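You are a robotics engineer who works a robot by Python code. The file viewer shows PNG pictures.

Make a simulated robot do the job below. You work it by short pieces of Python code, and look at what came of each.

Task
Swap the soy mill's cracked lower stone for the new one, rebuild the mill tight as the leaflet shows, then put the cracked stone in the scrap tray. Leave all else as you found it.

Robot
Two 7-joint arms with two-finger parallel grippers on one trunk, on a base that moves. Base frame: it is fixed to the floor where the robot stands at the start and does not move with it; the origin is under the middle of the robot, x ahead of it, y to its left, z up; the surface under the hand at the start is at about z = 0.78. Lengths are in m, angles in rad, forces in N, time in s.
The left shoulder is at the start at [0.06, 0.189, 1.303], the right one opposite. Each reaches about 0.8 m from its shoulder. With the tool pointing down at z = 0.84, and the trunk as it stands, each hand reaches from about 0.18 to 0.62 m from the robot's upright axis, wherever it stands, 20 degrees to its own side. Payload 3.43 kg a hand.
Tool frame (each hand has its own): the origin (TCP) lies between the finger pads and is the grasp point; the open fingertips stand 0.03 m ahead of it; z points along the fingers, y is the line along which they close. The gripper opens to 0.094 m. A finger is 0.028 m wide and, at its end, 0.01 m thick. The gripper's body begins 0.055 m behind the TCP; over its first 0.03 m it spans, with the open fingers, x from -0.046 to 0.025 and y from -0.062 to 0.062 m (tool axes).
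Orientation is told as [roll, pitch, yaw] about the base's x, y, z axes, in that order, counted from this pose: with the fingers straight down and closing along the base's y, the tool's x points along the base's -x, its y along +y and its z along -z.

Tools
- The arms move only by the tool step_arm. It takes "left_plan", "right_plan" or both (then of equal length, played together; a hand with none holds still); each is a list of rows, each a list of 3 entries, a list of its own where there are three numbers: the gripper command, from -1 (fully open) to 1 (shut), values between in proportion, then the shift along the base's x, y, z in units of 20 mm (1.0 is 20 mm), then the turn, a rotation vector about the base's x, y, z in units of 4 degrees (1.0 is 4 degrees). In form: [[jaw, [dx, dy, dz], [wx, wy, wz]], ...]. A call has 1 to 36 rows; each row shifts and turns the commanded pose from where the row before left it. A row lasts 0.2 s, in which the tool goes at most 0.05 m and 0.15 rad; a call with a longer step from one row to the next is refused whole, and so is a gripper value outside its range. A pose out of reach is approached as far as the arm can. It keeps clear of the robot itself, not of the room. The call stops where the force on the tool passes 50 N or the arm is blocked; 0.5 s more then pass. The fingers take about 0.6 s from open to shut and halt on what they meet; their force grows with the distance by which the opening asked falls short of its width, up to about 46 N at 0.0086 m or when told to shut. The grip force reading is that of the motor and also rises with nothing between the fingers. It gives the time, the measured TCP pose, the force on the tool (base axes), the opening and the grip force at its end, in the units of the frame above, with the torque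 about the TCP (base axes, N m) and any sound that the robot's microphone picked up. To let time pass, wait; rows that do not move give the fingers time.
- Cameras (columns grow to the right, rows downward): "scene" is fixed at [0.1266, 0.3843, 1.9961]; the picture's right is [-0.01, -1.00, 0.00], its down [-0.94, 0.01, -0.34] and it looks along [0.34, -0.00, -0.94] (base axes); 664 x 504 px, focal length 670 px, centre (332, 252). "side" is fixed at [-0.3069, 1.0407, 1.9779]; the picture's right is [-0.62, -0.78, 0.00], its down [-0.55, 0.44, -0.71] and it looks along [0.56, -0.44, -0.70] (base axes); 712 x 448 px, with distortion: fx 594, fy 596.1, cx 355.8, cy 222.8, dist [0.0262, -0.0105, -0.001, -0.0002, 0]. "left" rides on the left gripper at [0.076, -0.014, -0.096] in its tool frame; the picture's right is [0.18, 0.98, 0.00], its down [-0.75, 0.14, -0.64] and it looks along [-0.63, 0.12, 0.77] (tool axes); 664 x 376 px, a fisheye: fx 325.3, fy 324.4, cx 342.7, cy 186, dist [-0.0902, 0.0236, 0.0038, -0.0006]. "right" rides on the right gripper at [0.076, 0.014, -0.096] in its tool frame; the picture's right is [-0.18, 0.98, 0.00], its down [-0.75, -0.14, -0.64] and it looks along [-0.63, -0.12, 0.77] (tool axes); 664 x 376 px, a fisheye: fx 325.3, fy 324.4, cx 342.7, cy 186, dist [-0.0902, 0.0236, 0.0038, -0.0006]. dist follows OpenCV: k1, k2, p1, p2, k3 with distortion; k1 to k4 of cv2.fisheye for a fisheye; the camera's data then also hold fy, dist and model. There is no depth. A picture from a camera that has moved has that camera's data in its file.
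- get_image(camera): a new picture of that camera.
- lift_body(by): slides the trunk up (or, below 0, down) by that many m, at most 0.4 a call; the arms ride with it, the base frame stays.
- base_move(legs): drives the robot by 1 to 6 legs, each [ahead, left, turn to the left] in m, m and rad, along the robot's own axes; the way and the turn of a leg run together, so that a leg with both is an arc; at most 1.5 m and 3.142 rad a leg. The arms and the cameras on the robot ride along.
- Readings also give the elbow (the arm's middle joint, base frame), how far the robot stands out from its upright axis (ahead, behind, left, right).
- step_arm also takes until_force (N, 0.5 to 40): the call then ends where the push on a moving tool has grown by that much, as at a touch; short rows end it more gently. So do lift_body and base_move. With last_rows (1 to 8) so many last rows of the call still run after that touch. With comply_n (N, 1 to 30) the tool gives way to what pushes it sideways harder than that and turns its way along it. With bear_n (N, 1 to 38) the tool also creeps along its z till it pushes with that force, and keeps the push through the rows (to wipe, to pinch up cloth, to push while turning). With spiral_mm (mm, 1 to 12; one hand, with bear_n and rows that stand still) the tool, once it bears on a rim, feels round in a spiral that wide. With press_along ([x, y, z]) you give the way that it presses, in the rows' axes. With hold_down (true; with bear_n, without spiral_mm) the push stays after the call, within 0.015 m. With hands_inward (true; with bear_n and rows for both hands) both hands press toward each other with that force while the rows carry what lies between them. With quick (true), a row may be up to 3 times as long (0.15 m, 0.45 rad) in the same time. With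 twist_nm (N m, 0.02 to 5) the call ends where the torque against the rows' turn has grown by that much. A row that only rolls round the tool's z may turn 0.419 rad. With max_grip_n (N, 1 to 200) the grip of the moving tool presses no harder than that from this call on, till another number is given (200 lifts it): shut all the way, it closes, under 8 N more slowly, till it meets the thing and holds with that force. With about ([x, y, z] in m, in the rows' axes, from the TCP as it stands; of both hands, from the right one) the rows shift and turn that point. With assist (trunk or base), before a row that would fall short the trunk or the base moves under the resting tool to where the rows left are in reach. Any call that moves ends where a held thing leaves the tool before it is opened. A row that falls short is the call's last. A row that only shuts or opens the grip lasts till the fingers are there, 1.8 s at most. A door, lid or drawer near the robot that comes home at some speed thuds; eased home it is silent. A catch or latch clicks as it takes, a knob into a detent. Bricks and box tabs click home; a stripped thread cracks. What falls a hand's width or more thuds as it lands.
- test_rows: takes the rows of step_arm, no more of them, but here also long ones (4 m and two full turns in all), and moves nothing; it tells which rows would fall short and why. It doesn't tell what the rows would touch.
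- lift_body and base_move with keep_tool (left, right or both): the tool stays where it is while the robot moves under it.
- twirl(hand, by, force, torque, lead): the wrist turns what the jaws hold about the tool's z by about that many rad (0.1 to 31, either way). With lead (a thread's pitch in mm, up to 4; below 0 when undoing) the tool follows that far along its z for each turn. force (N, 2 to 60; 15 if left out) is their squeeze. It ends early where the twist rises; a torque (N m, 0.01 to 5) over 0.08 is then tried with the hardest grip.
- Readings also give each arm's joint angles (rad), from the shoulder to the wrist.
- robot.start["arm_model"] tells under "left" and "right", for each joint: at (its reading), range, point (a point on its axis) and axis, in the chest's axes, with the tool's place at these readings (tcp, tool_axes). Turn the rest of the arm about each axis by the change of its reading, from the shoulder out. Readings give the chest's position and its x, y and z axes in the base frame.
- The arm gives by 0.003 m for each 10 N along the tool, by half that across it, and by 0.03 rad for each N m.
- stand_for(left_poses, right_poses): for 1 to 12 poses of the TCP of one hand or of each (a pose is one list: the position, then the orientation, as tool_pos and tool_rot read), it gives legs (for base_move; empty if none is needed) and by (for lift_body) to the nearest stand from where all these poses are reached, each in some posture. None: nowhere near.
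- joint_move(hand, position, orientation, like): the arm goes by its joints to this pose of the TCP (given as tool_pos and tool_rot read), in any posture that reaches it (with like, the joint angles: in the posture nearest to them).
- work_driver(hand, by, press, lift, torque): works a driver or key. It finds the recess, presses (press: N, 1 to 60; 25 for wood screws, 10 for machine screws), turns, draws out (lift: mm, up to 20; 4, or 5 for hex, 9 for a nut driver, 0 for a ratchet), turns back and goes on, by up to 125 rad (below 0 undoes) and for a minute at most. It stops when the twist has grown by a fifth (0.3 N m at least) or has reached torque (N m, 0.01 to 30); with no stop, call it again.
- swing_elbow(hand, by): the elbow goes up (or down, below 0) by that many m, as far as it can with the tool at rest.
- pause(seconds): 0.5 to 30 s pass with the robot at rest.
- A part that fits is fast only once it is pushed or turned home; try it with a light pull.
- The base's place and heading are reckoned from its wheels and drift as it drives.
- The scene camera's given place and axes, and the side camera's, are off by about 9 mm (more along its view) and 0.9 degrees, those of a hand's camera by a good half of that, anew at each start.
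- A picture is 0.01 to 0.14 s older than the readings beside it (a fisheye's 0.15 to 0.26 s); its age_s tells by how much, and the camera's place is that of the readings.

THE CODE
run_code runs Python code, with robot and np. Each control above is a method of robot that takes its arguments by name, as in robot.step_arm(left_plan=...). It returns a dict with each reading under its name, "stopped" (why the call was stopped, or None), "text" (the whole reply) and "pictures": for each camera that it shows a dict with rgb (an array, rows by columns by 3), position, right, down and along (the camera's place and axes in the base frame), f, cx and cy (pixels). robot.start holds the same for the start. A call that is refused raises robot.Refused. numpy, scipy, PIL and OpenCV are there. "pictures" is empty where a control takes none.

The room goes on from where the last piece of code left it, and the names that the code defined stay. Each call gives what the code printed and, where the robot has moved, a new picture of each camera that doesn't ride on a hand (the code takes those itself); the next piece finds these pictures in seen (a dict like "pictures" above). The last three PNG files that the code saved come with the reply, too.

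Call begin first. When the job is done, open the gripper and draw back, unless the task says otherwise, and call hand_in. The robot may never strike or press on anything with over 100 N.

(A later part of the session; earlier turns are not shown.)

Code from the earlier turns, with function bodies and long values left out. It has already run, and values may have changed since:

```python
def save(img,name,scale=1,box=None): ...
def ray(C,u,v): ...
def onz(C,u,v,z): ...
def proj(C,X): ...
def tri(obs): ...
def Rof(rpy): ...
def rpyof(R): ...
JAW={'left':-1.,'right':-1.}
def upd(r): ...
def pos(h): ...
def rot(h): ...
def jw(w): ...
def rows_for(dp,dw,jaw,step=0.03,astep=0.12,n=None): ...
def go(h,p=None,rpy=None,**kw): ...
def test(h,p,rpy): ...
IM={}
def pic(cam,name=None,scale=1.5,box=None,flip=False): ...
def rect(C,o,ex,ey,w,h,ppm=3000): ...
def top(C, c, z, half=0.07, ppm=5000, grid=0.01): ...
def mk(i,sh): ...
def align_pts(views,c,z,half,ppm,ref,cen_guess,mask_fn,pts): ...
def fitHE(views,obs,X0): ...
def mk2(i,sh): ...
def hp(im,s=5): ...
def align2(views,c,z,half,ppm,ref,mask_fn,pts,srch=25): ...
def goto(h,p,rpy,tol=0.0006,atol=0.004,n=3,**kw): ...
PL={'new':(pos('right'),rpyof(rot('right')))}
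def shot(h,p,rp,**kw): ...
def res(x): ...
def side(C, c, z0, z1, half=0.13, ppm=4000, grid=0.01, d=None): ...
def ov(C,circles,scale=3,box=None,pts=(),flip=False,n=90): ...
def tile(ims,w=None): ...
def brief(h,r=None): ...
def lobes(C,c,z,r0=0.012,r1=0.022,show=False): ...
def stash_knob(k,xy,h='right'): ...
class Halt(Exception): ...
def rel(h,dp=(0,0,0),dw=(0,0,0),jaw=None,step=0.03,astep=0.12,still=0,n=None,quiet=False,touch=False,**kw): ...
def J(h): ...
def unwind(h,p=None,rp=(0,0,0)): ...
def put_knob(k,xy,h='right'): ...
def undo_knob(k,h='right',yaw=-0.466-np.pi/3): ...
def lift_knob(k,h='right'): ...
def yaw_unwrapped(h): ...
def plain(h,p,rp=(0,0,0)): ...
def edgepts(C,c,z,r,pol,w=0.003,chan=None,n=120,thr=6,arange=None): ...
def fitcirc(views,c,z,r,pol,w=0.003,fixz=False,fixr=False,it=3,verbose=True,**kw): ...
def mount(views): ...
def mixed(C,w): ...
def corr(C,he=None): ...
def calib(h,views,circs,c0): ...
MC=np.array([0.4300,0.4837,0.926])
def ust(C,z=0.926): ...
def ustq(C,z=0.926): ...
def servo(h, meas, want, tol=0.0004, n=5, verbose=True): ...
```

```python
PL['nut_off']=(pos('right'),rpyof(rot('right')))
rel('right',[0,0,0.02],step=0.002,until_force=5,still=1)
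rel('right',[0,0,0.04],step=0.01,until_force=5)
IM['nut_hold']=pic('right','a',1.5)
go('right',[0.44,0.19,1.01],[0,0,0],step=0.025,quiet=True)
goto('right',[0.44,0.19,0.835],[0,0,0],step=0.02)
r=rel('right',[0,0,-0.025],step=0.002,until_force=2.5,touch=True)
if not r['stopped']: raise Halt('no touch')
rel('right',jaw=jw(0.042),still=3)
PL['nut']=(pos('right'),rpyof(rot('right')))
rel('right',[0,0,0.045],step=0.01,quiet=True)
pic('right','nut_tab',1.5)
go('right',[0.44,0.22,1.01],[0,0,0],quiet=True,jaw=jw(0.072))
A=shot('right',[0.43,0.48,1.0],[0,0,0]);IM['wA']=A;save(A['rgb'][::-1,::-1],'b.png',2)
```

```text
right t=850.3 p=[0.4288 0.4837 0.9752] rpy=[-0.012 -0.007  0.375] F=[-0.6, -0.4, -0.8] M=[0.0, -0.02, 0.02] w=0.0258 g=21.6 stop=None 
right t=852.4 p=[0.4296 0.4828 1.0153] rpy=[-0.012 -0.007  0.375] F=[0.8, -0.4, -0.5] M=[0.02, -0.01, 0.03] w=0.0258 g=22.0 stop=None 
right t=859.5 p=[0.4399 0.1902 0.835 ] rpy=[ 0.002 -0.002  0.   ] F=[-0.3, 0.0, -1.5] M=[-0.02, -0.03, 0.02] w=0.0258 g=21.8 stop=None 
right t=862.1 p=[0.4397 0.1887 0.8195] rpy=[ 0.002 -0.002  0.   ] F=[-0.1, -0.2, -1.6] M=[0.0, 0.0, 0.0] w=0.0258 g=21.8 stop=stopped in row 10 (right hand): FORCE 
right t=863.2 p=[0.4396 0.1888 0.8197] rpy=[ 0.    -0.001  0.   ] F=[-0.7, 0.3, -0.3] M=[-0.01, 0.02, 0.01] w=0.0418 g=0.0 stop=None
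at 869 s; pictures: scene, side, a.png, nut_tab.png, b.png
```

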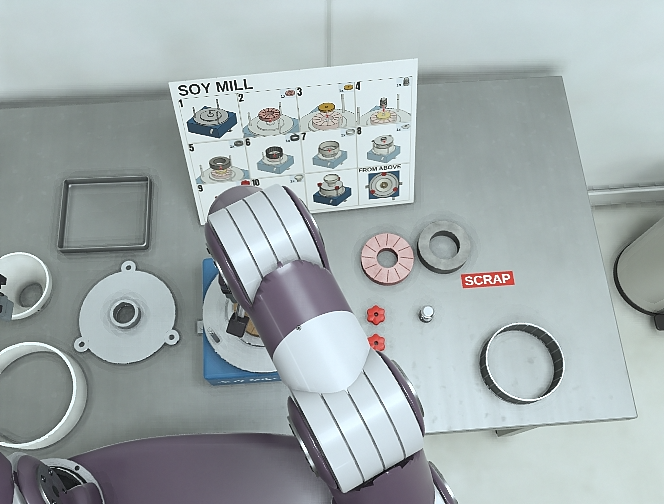

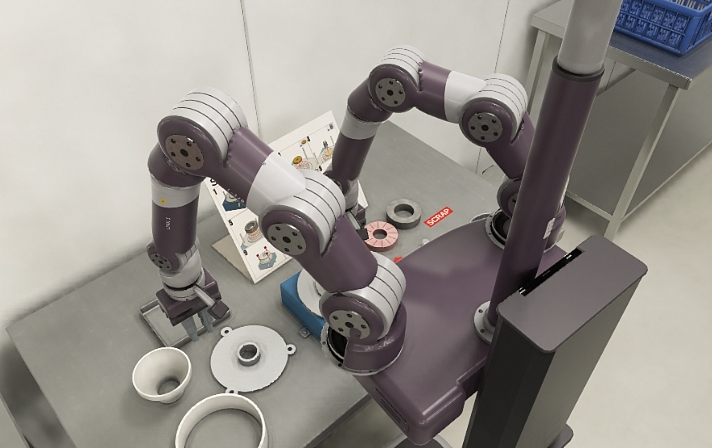

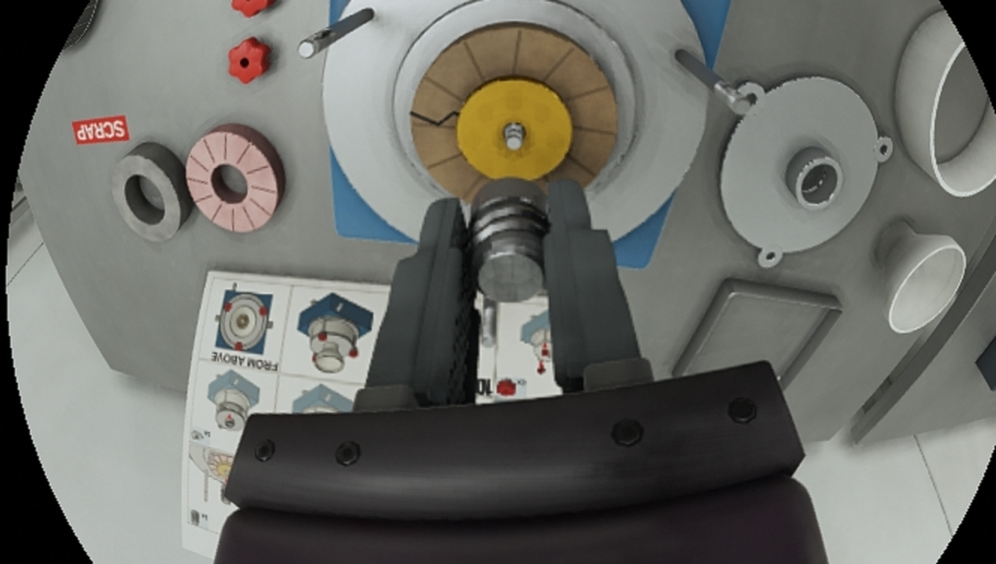

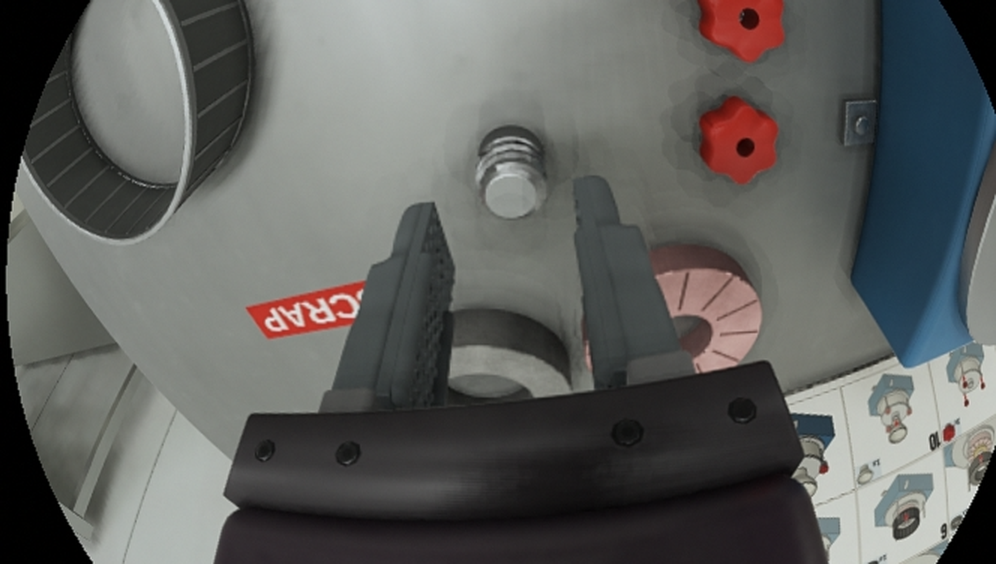

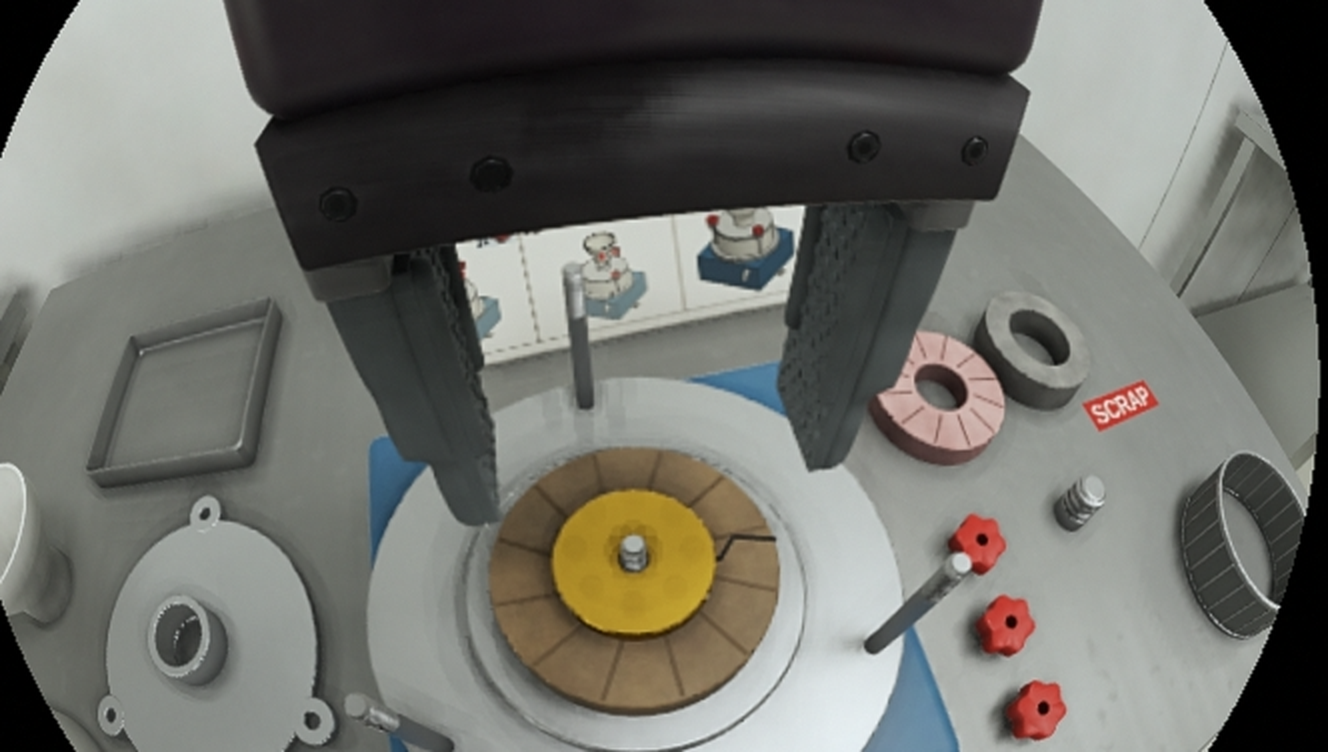

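```python
goto('right',[*MC[:2],0.945],[0,0,0],step=0.01,still=1)
def wash(C,z=0.904):
    return fitcirc([C],MC,z,0.027,-1,fixz=True,verbose=False,chan=[0.5,0.5,-1])[:2]
servo('right',wash,[0,0],tol=0.0008,n=2)
r=rel('right',[0,0,-0.026],step=0.002,until_force=3,touch=True)
if not r['stopped']: raise Halt('no touch')
rel('right',[0,0,0.0012],still=1)
rel('right',jaw=1,still=3,max_grip_n=30)
PL['wash_in']=(pos('right'),rpyof(rot('right')))
pic('right','wash_in',1.5)
rel('right',[0,0,0.025],step=0.002,until_force=6,still=1)
pic('right','wash_hold',1.5);
```

```text
right t=872.4 p=[0.4309 0.4845 0.9456] rpy=[0.    0.    0.001] F=[-1.0, -0.3, 0.0] M=[-0.03, -0.01, 0.0] w=0.0718 g=0.1 stop=None 
servo err [ 1.9 -0.2] z 0.9456
servo err [-1.4 -0.9] z 0.9459
right t=876.7 p=[0.4302 0.4826 0.9282] rpy=[-0.001  0.     0.001] F=[-0.6, -1.3, -0.4] M=[-0.03, 0.01, 0.0] w=0.0718 g=0.1 stop=stopped in row 11 (right hand): FORCE 
right t=877.2 p=[0.4294 0.4835 0.9292] rpy=[0.    0.    0.001] F=[0.7, -0.2, 0.4] M=[0.02, 0.0, 0.01] w=0.0718 g=0.2 stop=None 
right t=878.8 p=[0.4298 0.4834 0.9291] rpy=[ 0.001  0.003 -0.001] F=[-0.2, 0.5, -0.1] M=[-0.08, 0.03, 0.03] w=0.0531 g=26.3 stop=None 
right t=881.8 p=[0.4308 0.4838 0.9538] rpy=[ 0.001  0.003 -0.001] F=[-0.3, -0.1, -1.3] M=[0.0, -0.02, 0.03] w=0.0531 g=26.6 stop=None
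at 882 s; pictures: scene, side, wash_in.png, wash_hold.png
```

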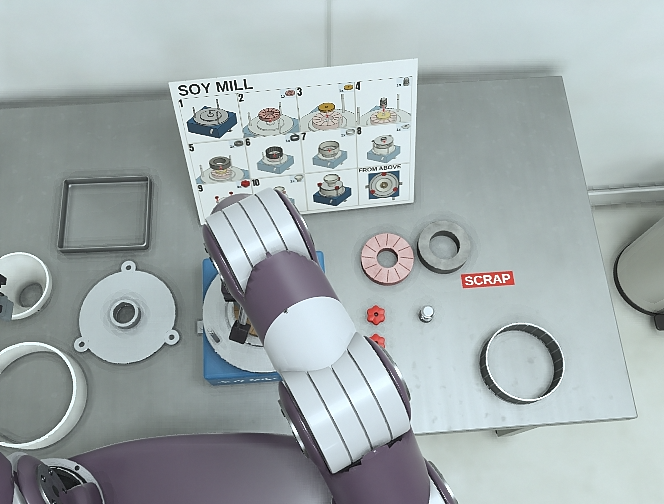

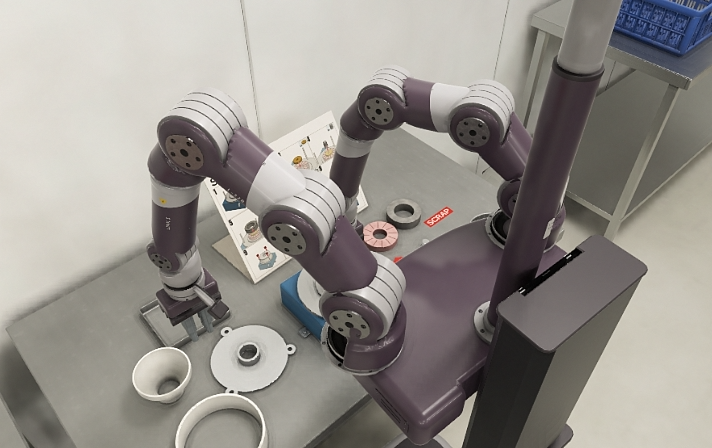

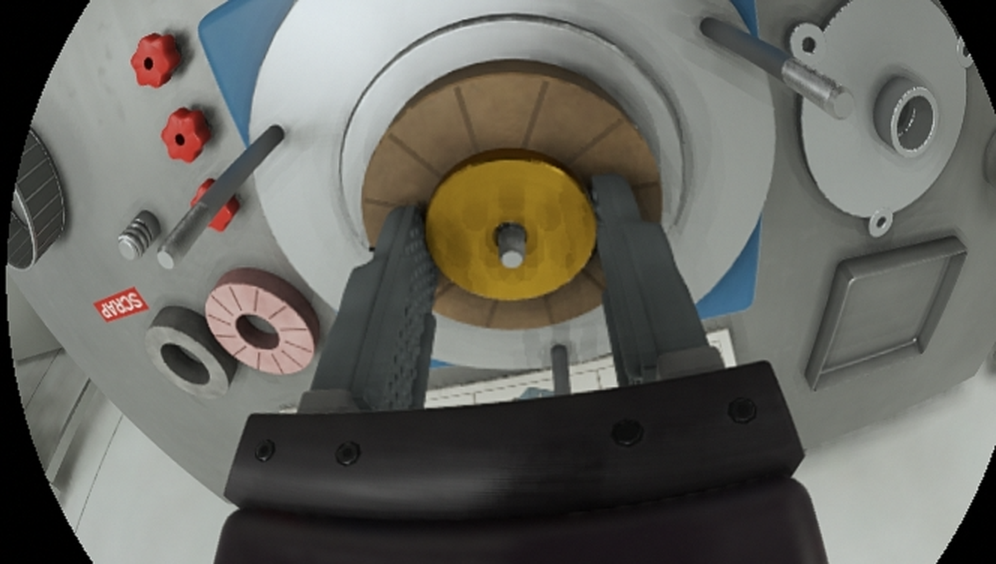

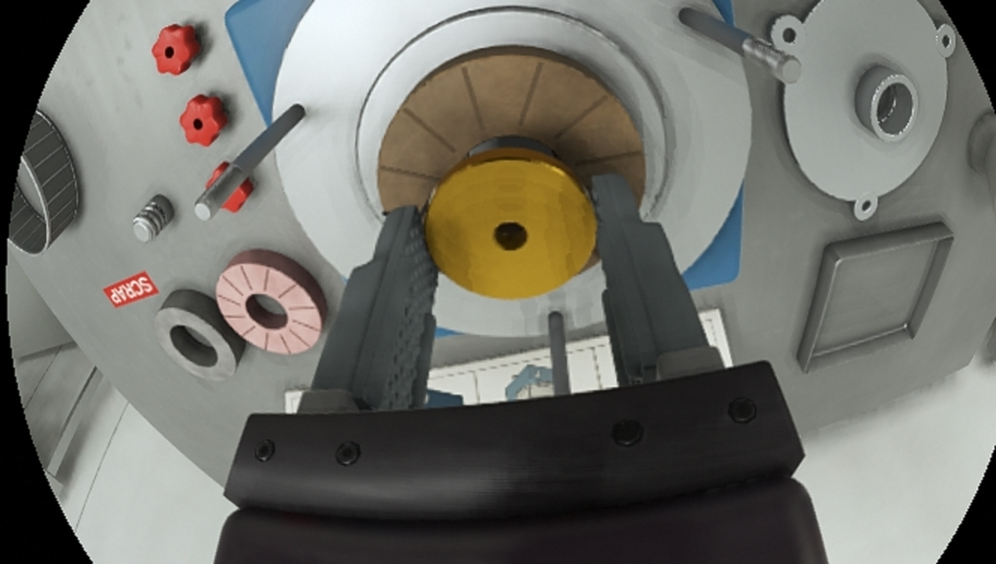

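```python
rel('right',[0,0,0.055],step=0.015,quiet=True)
go('right',[0.355,0.185,1.0],[0,0,0],step=0.025,quiet=True)
goto('right',[0.355,0.185,0.825],[0,0,0],step=0.02)
r=rel('right',[0,0,-0.02],step=0.002,until_force=2.5,touch=True)
if not r['stopped']: raise Halt('no touch')
rel('right',jaw=jw(0.07),still=3)
PL['wash']=(pos('right'),rpyof(rot('right')))
rel('right',[0,0,0.045],step=0.01,quiet=True)
pic('right','wash_tab',1)
go('right',[0.38,0.22,1.01],[0,0,0],quiet=True,jaw=-1)
A=shot('right',[0.44,0.475,1.0],[0,0,0]);B=shot('right',[0.43,0.485,0.96],[0,0,0]);Cc=shot('right',[0.43,0.485,0.99],[0,0,1.57])
SV=[A,B,Cc]
for z,r_,pol in[(0.897,0.02,0),(0.897,0.05,1),(0.918,0.004,-1)]: fitcirc(SV,MC,z,r_,pol,w=0.002)
save(tile([top(corr(C),MC,0.897,0.035,9000,0.005) for C in SV]),'a.png');save(B['rgb'][::-1,::-1],'b.png',2)
```

```text
right t=891.2 p=[0.3576 0.1844 0.8246] rpy=[-0.006 -0.001 -0.001] F=[0.4, 0.4, -1.4] M=[0.0, 0.02, 0.01] w=0.0531 g=26.5 stop=None 
right t=893.5 p=[0.3585 0.1842 0.8115] rpy=[-0.006 -0.001 -0.001] F=[-0.6, -0.1, -0.5] M=[0.04, -0.02, 0.02] w=0.0531 g=26.8 stop=stopped in row 9 (right hand): FORCE 
right t=894.6 p=[0.3584 0.1842 0.8118] rpy=[-0.006  0.001 -0.001] F=[0.0, 0.3, -0.1] M=[-0.03, 0.01, 0.02] w=0.0704 g=0.1 stop=None 
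circle [0.4297 0.483  0.8958 0.0207] n [119, 119, 120] mad 0.29
circle [0.4296 0.4835 0.8939 0.0517] n [112, 93, 101] mad 0.41
circle [0.4297 0.4831 0.9167 0.0032] n [120, 120, 116] mad 0.27
at 905 s; pictures: scene, side, wash_tab.png, a.png, b.png
```

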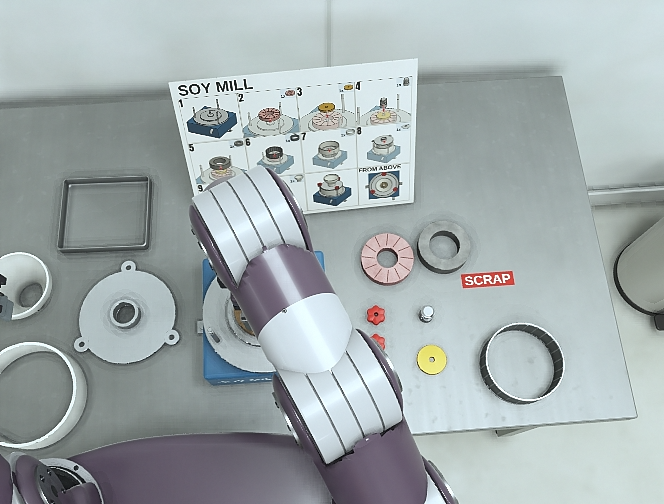

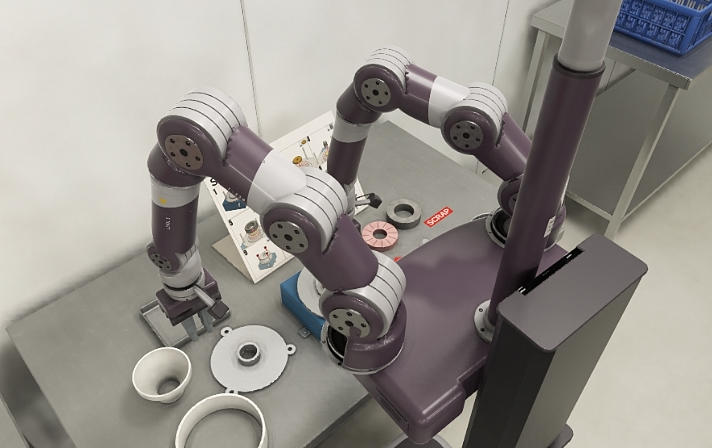

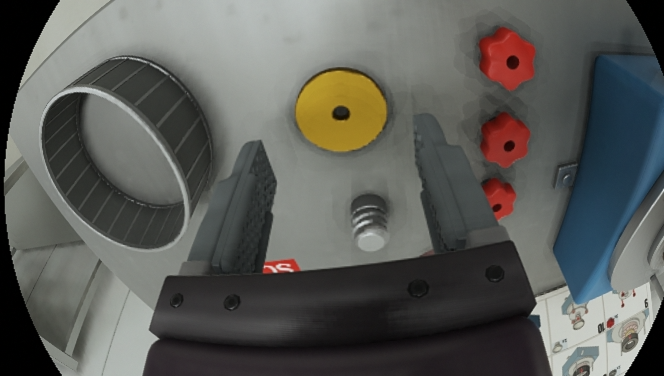

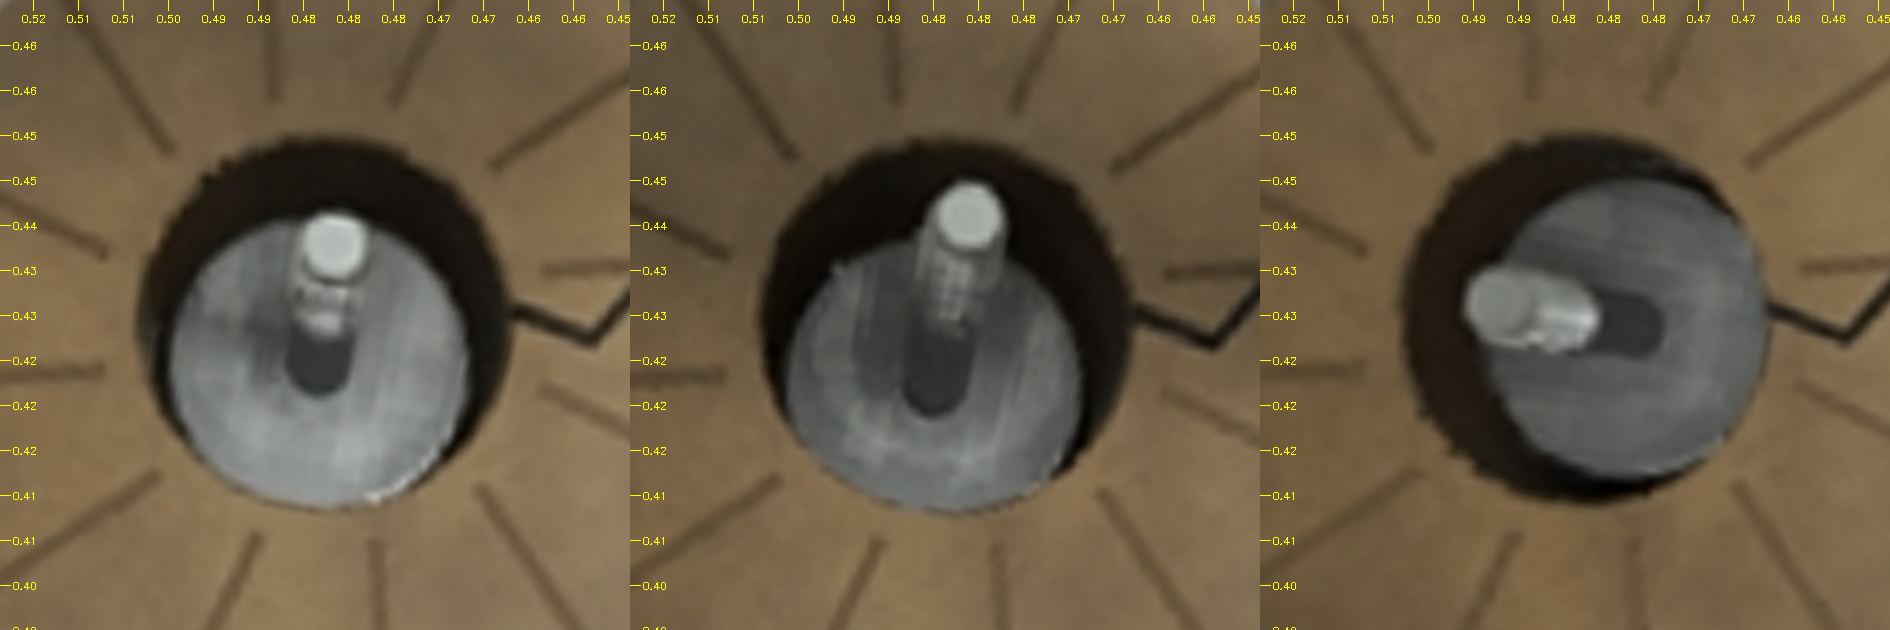

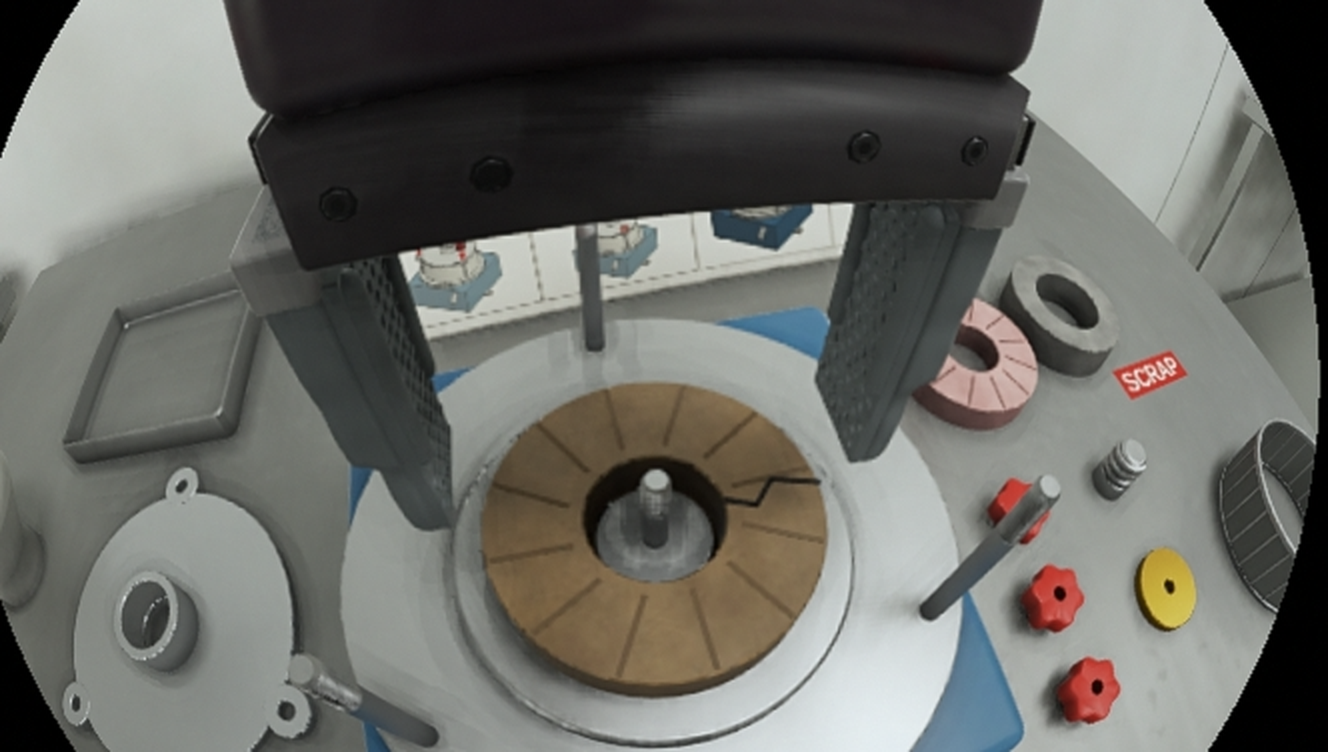

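```python
go('right',[0.43,0.50,1.0],[0,0,0],quiet=True)
rel('right',jaw=jw(0.008),still=2,quiet=True)
goto('right',[0.43,MC[1]+0.05+0.014+0.005,0.95],[0,0,0],step=0.015)
rel('right',[0,0,0.911-pos('right')[2]],step=0.004,until_force=3)
def old(C,z=0.896):
    return fitcirc([C],MC,z,0.0205,0,fixz=True,verbose=False,w=0.004)[:2]
C=pic('right');print(old(C))
r=rel('right',[0,-0.012,0],step=0.0007,until_force=6,touch=True)
C=pic('right','a',1.5);print(old(C))
rel('right',[0,0.005,0],step=0.002,quiet=True)
rel('right',[0,0,0.06],step=0.015,quiet=True)
go('right',[0.43,MC[1]-0.034,0.975],[0,0,0],jaw=jw(0.04),still=2)
C=pic('right','b',2);print(old(C),fitcirc([C],MC,0.9167,0.0032,-1,w=0.002,fixz=True))
```

```text
right t=915.7 p=[0.4298 0.5525 0.9508] rpy=[0.002 0.002 0.004] F=[0.2, -0.3, -0.4] M=[0.02, 0.02, 0.01] w=0.0078 g=0.0 stop=None 
right t=918.2 p=[0.4294 0.5519 0.9106] rpy=[0.002 0.004 0.004] F=[-0.6, 0.9, 0.0] M=[-0.01, -0.03, 0.03] w=0.0078 g=0.0 stop=None 
[0.4321 0.4813]
right t=921.5 p=[0.4299 0.5457 0.9099] rpy=[ 0.006  0.003 -0.001] F=[-0.6, 1.7, -0.7] M=[0.05, 0.03, -0.03] w=0.0077 g=0.1 stop=stopped in row 14 (right hand): FORCE 
[0.4315 0.4801]
right t=924.9 p=[0.4307 0.4502 0.9756] rpy=[-0.001 -0.004 -0.001] F=[0.1, -0.8, -0.1] M=[0.01, 0.0, 0.02] w=0.0399 g=0.1 stop=None 
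circle [0.4304 0.4844 0.9167 0.0031] n [120] mad 0.14
[0.4301 0.4836] [0.4304 0.4844 0.9167 0.0031]
at 925 s; pictures: scene, side, a.png, b.png
```

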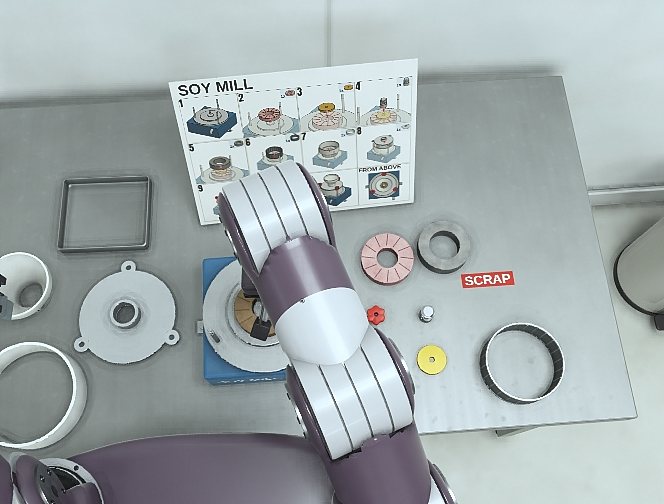

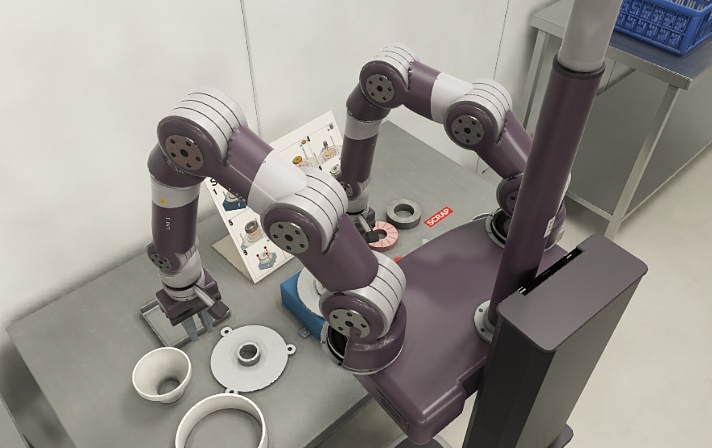

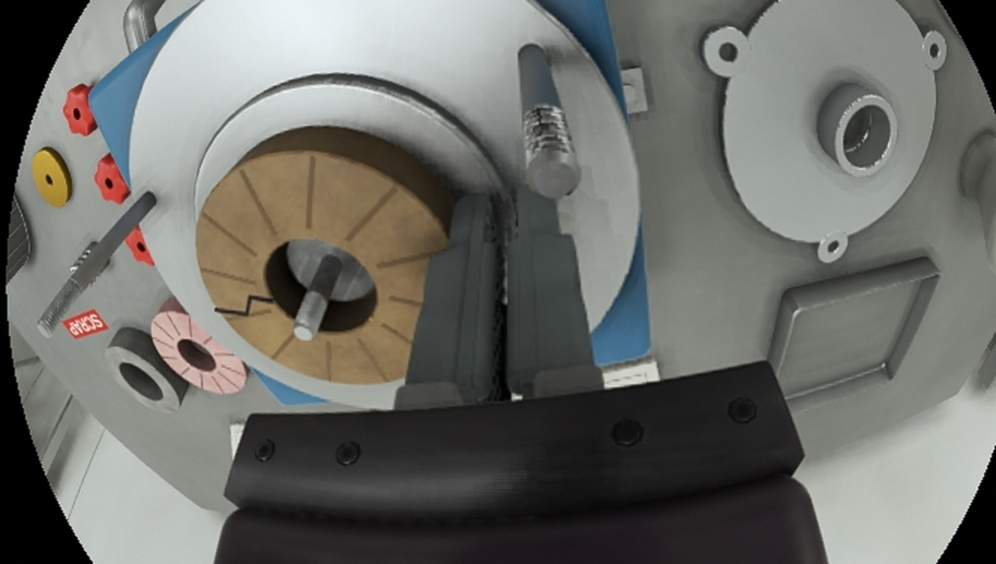

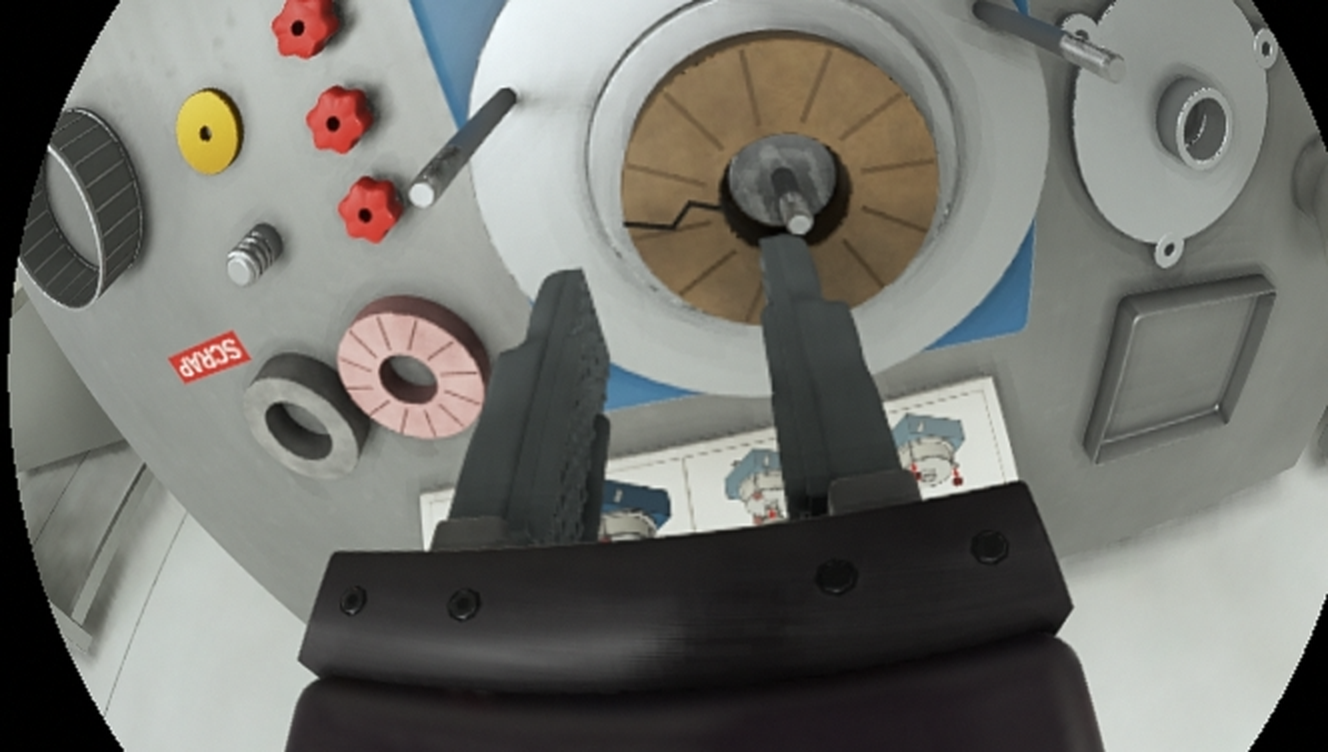

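```python
x=fitcirc(SV+[C],MC,0.884,0.018,-1,w=0.003,thr=15)
save(tile([ov(v,[(x,x[2],x[3]),(old(v),0.896,0.0205)],scale=6,n=50) for v in SV+[C]]),'a.png')
```

```text
circle [0.4293 0.4834 0.8844 0.0171] n [120, 98, 100, 83] mad 0.52
at 925 s; pictures: a.png
```

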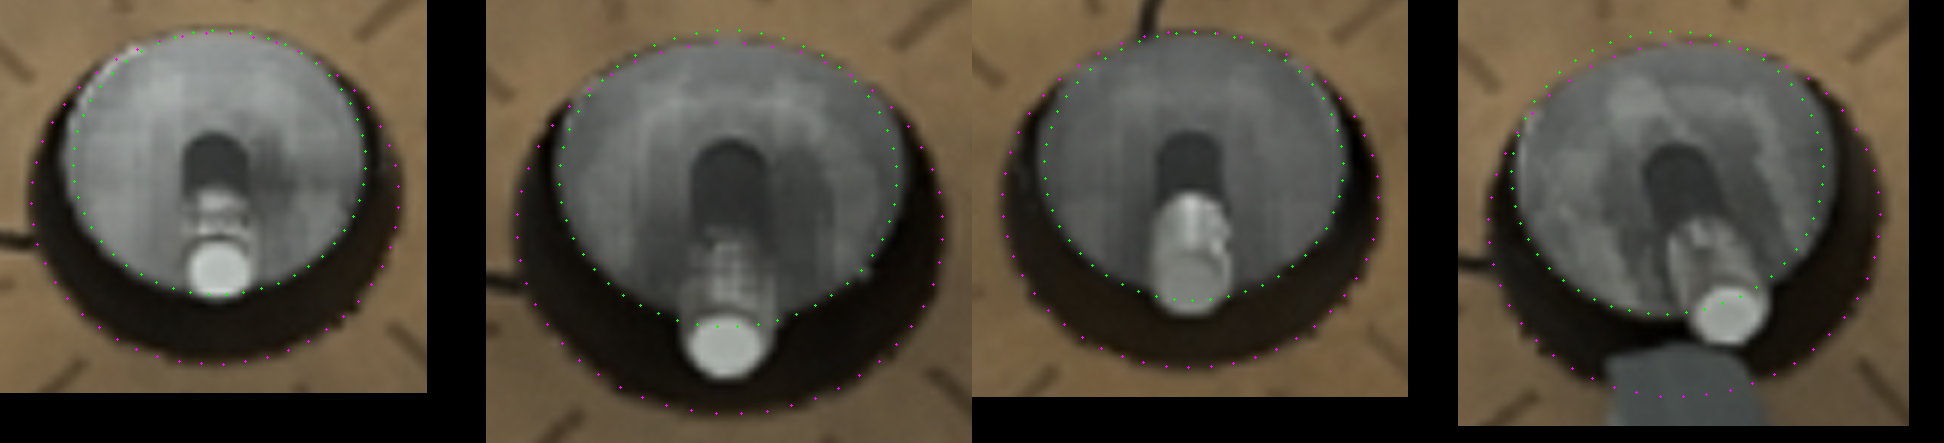

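```python
rel('right',jaw=jw(0.008),still=2,quiet=True)
goto('right',[0.43,MC[1]+0.05+0.014+0.003,0.965],[0,0,0],step=0.015,quiet=True)
rel('right',[0,0,0.911-pos('right')[2]],step=0.005,until_force=3)
r=rel('right',[0,-0.005,0],step=0.0007,until_force=12,touch=True,still=2)
for i in range(5):
    if r['stopped'] or r['right_force'][1]>7: break
    r=rel('right',[0,-0.0007,0],still=3)
rel('right',[0,0.005,0],step=0.002,quiet=True)
rel('right',[0,0,0.06],step=0.015,quiet=True)
go('right',[0.43,MC[1]-0.034,0.96],[0,0,0],jaw=jw(0.04),still=2)
def shaft(C): return fitcirc([C],MC,0.9167,0.0032,-1,w=0.002,fixz=True,verbose=False)[:2]
C=pic('right','b',2);print(old(C),shaft(C),fitcirc([C],MC,0.896,0.0505,1,fixz=True))
```

```text
right t=932.9 p=[0.4296 0.5504 0.9114] rpy=[-0.004  0.     0.   ] F=[1.0, 0.5, 1.2] M=[0.01, -0.02, 0.0] w=0.0094 g=0.1 stop=None 
right t=935.1 p=[0.4308 0.5462 0.9113] rpy=[ 0.    -0.002  0.001] F=[-0.3, 2.9, 0.3] M=[0.14, 0.01, 0.01] w=0.0089 g=0.1 stop=None 
right t=936.0 p=[0.4308 0.5458 0.9114] rpy=[ 0.007 -0.004  0.   ] F=[-0.9, 7.5, -1.2] M=[0.15, 0.03, -0.05] w=0.0089 g=0.1 stop=None 
right t=939.5 p=[0.4306 0.4507 0.9596] rpy=[0.001 0.    0.003] F=[-0.5, -0.4, -0.6] M=[-0.02, 0.0, 0.01] w=0.0403 g=0.0 stop=None 
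circle [0.4289 0.4848 0.896  0.0513] n [94] mad 0.3
[0.4295 0.4847] [0.43  0.486] [0.4289 0.4848 0.896  0.0513]
at 940 s; pictures: scene, side, b.png
```

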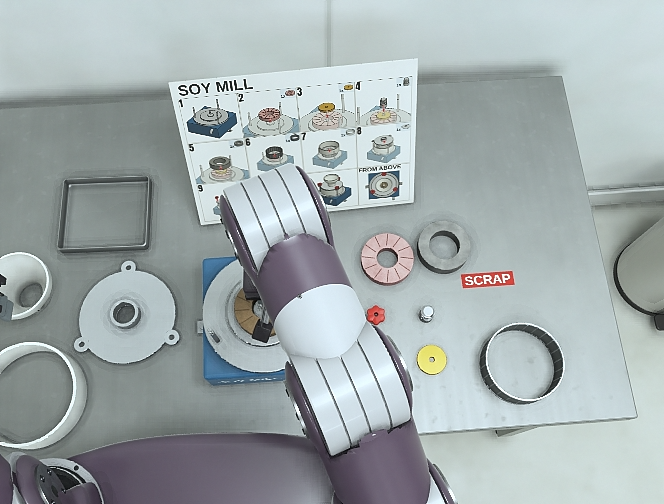

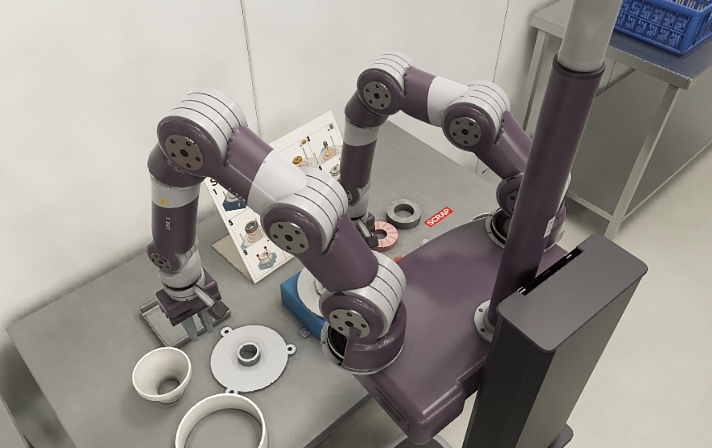

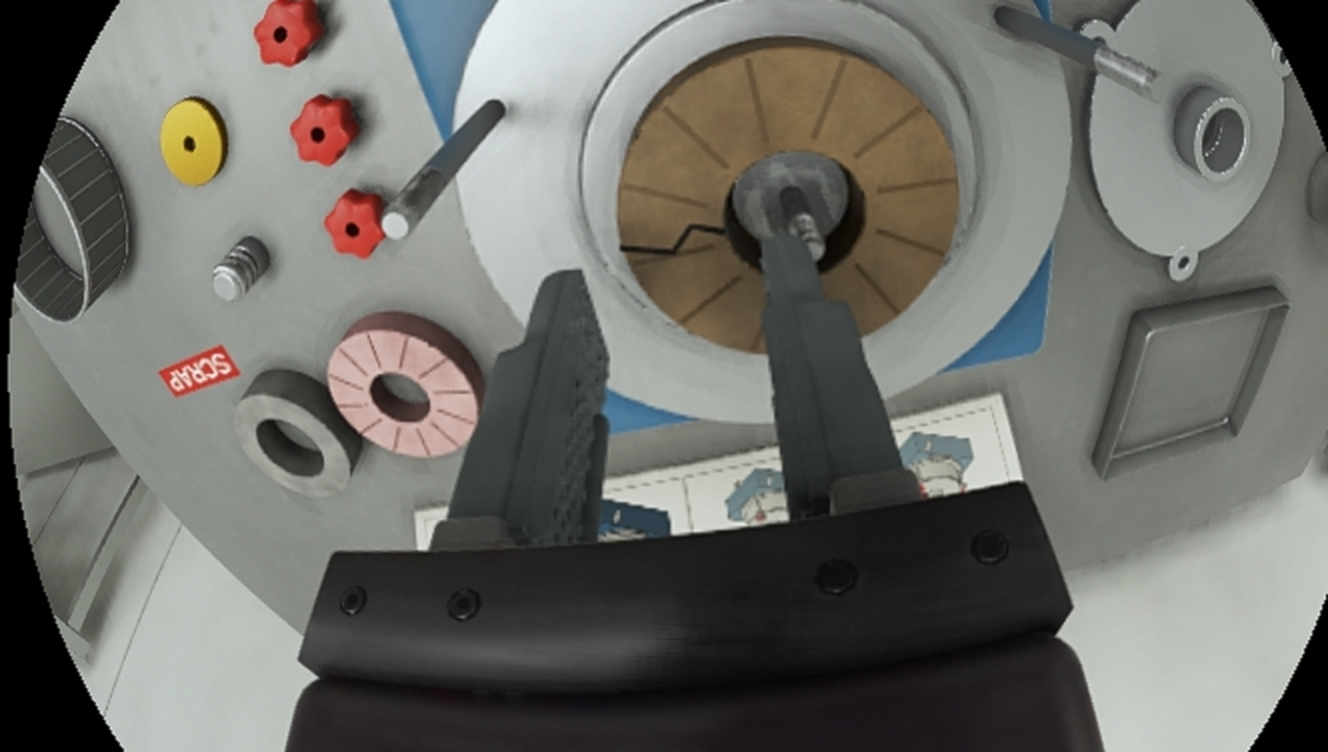

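```python
servo('right',old,[0,-0.0345],tol=0.0007,n=3)
rel('right',[0,0,0.934-pos('right')[2]],step=0.002,until_force=3)
C=pic('right');print(C['tp'][:2]-old(C))
r=rel('right',[0,0.004,0],step=0.0004,until_force=2.5,touch=True)
C=pic('right','a',2);print(C['tp'][:2]-old(C))
```

```text
servo err [-1.1 -0.5] z 0.9596
servo err [-0.  -0.8] z 0.9591
servo err [0.1 0.3] z 0.9596
right t=944.2 p=[0.4291 0.4491 0.9327] rpy=[0.001 0.    0.001] F=[-0.3, -0.1, -0.6] M=[0.03, 0.03, -0.04] w=0.0403 g=0.2 stop=None 
[-0.     -0.0348]
right t=945.8 p=[0.4301 0.4495 0.9323] rpy=[ 0.001 -0.002  0.001] F=[0.1, -0.2, -0.2] M=[-0.03, -0.02, -0.05] w=0.0403 g=0.1 stop=stopped in row 5 (right hand): FORCE 
[-0.0007 -0.0344]
at 946 s; pictures: scene, side, a.png
```

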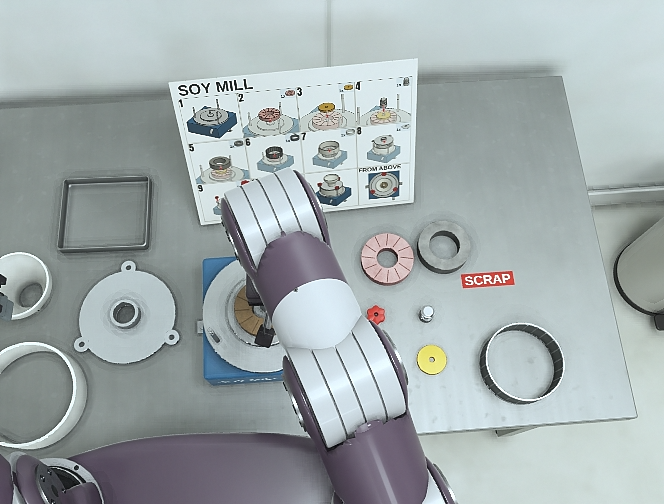

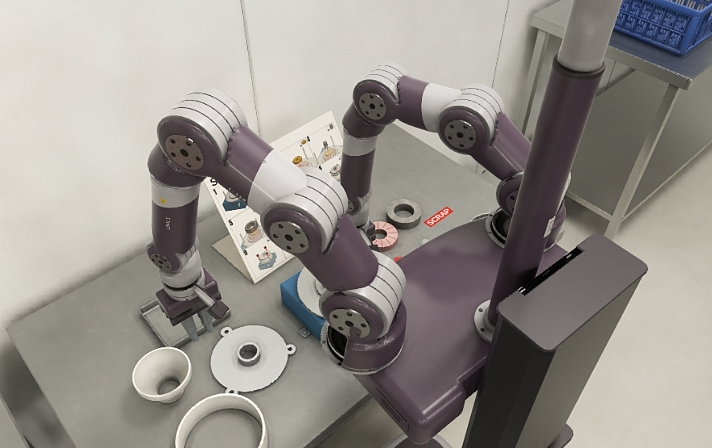

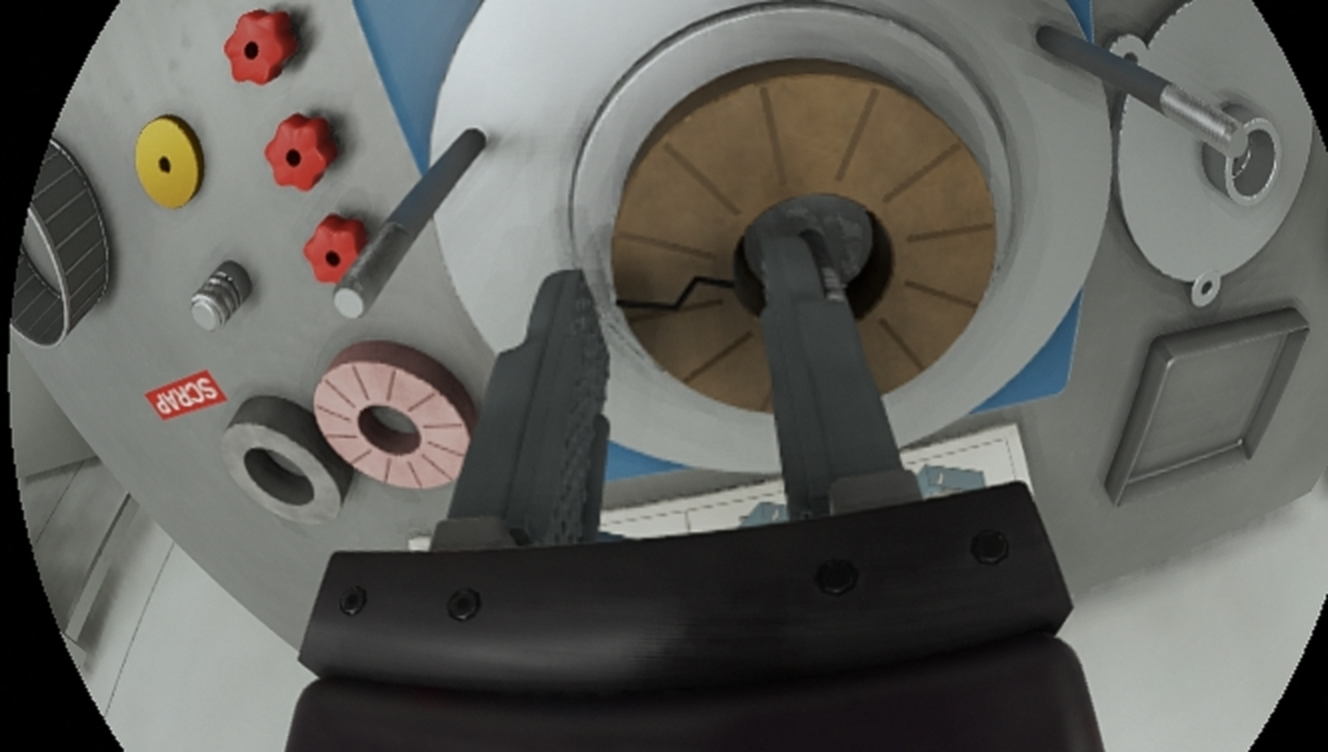

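```python
rel('right',[0.0003,0.0003,0],still=2)
r=rel('right',[0,0,0.919-pos('right')[2]],step=0.001,until_force=4,touch=True)
C=pic('right','a',2);print(C['tp'][:2]-old(C))
```

```text
right t=946.4 p=[0.43   0.4496 0.9322] rpy=[0.001 0.    0.001] F=[0.9, -2.4, 2.1] M=[-0.03, -0.01, -0.03] w=0.04 g=0.0 stop=None 
right t=948.3 p=[0.4306 0.4493 0.9286] rpy=[0.001 0.    0.001] F=[0.5, 0.1, -0.1] M=[-0.01, -0.03, 0.02] w=0.0404 g=0.0 stop=stopped in row 7 (right hand): FORCE 
[-0.0007 -0.0346]
at 948 s; pictures: scene, side, a.png
```

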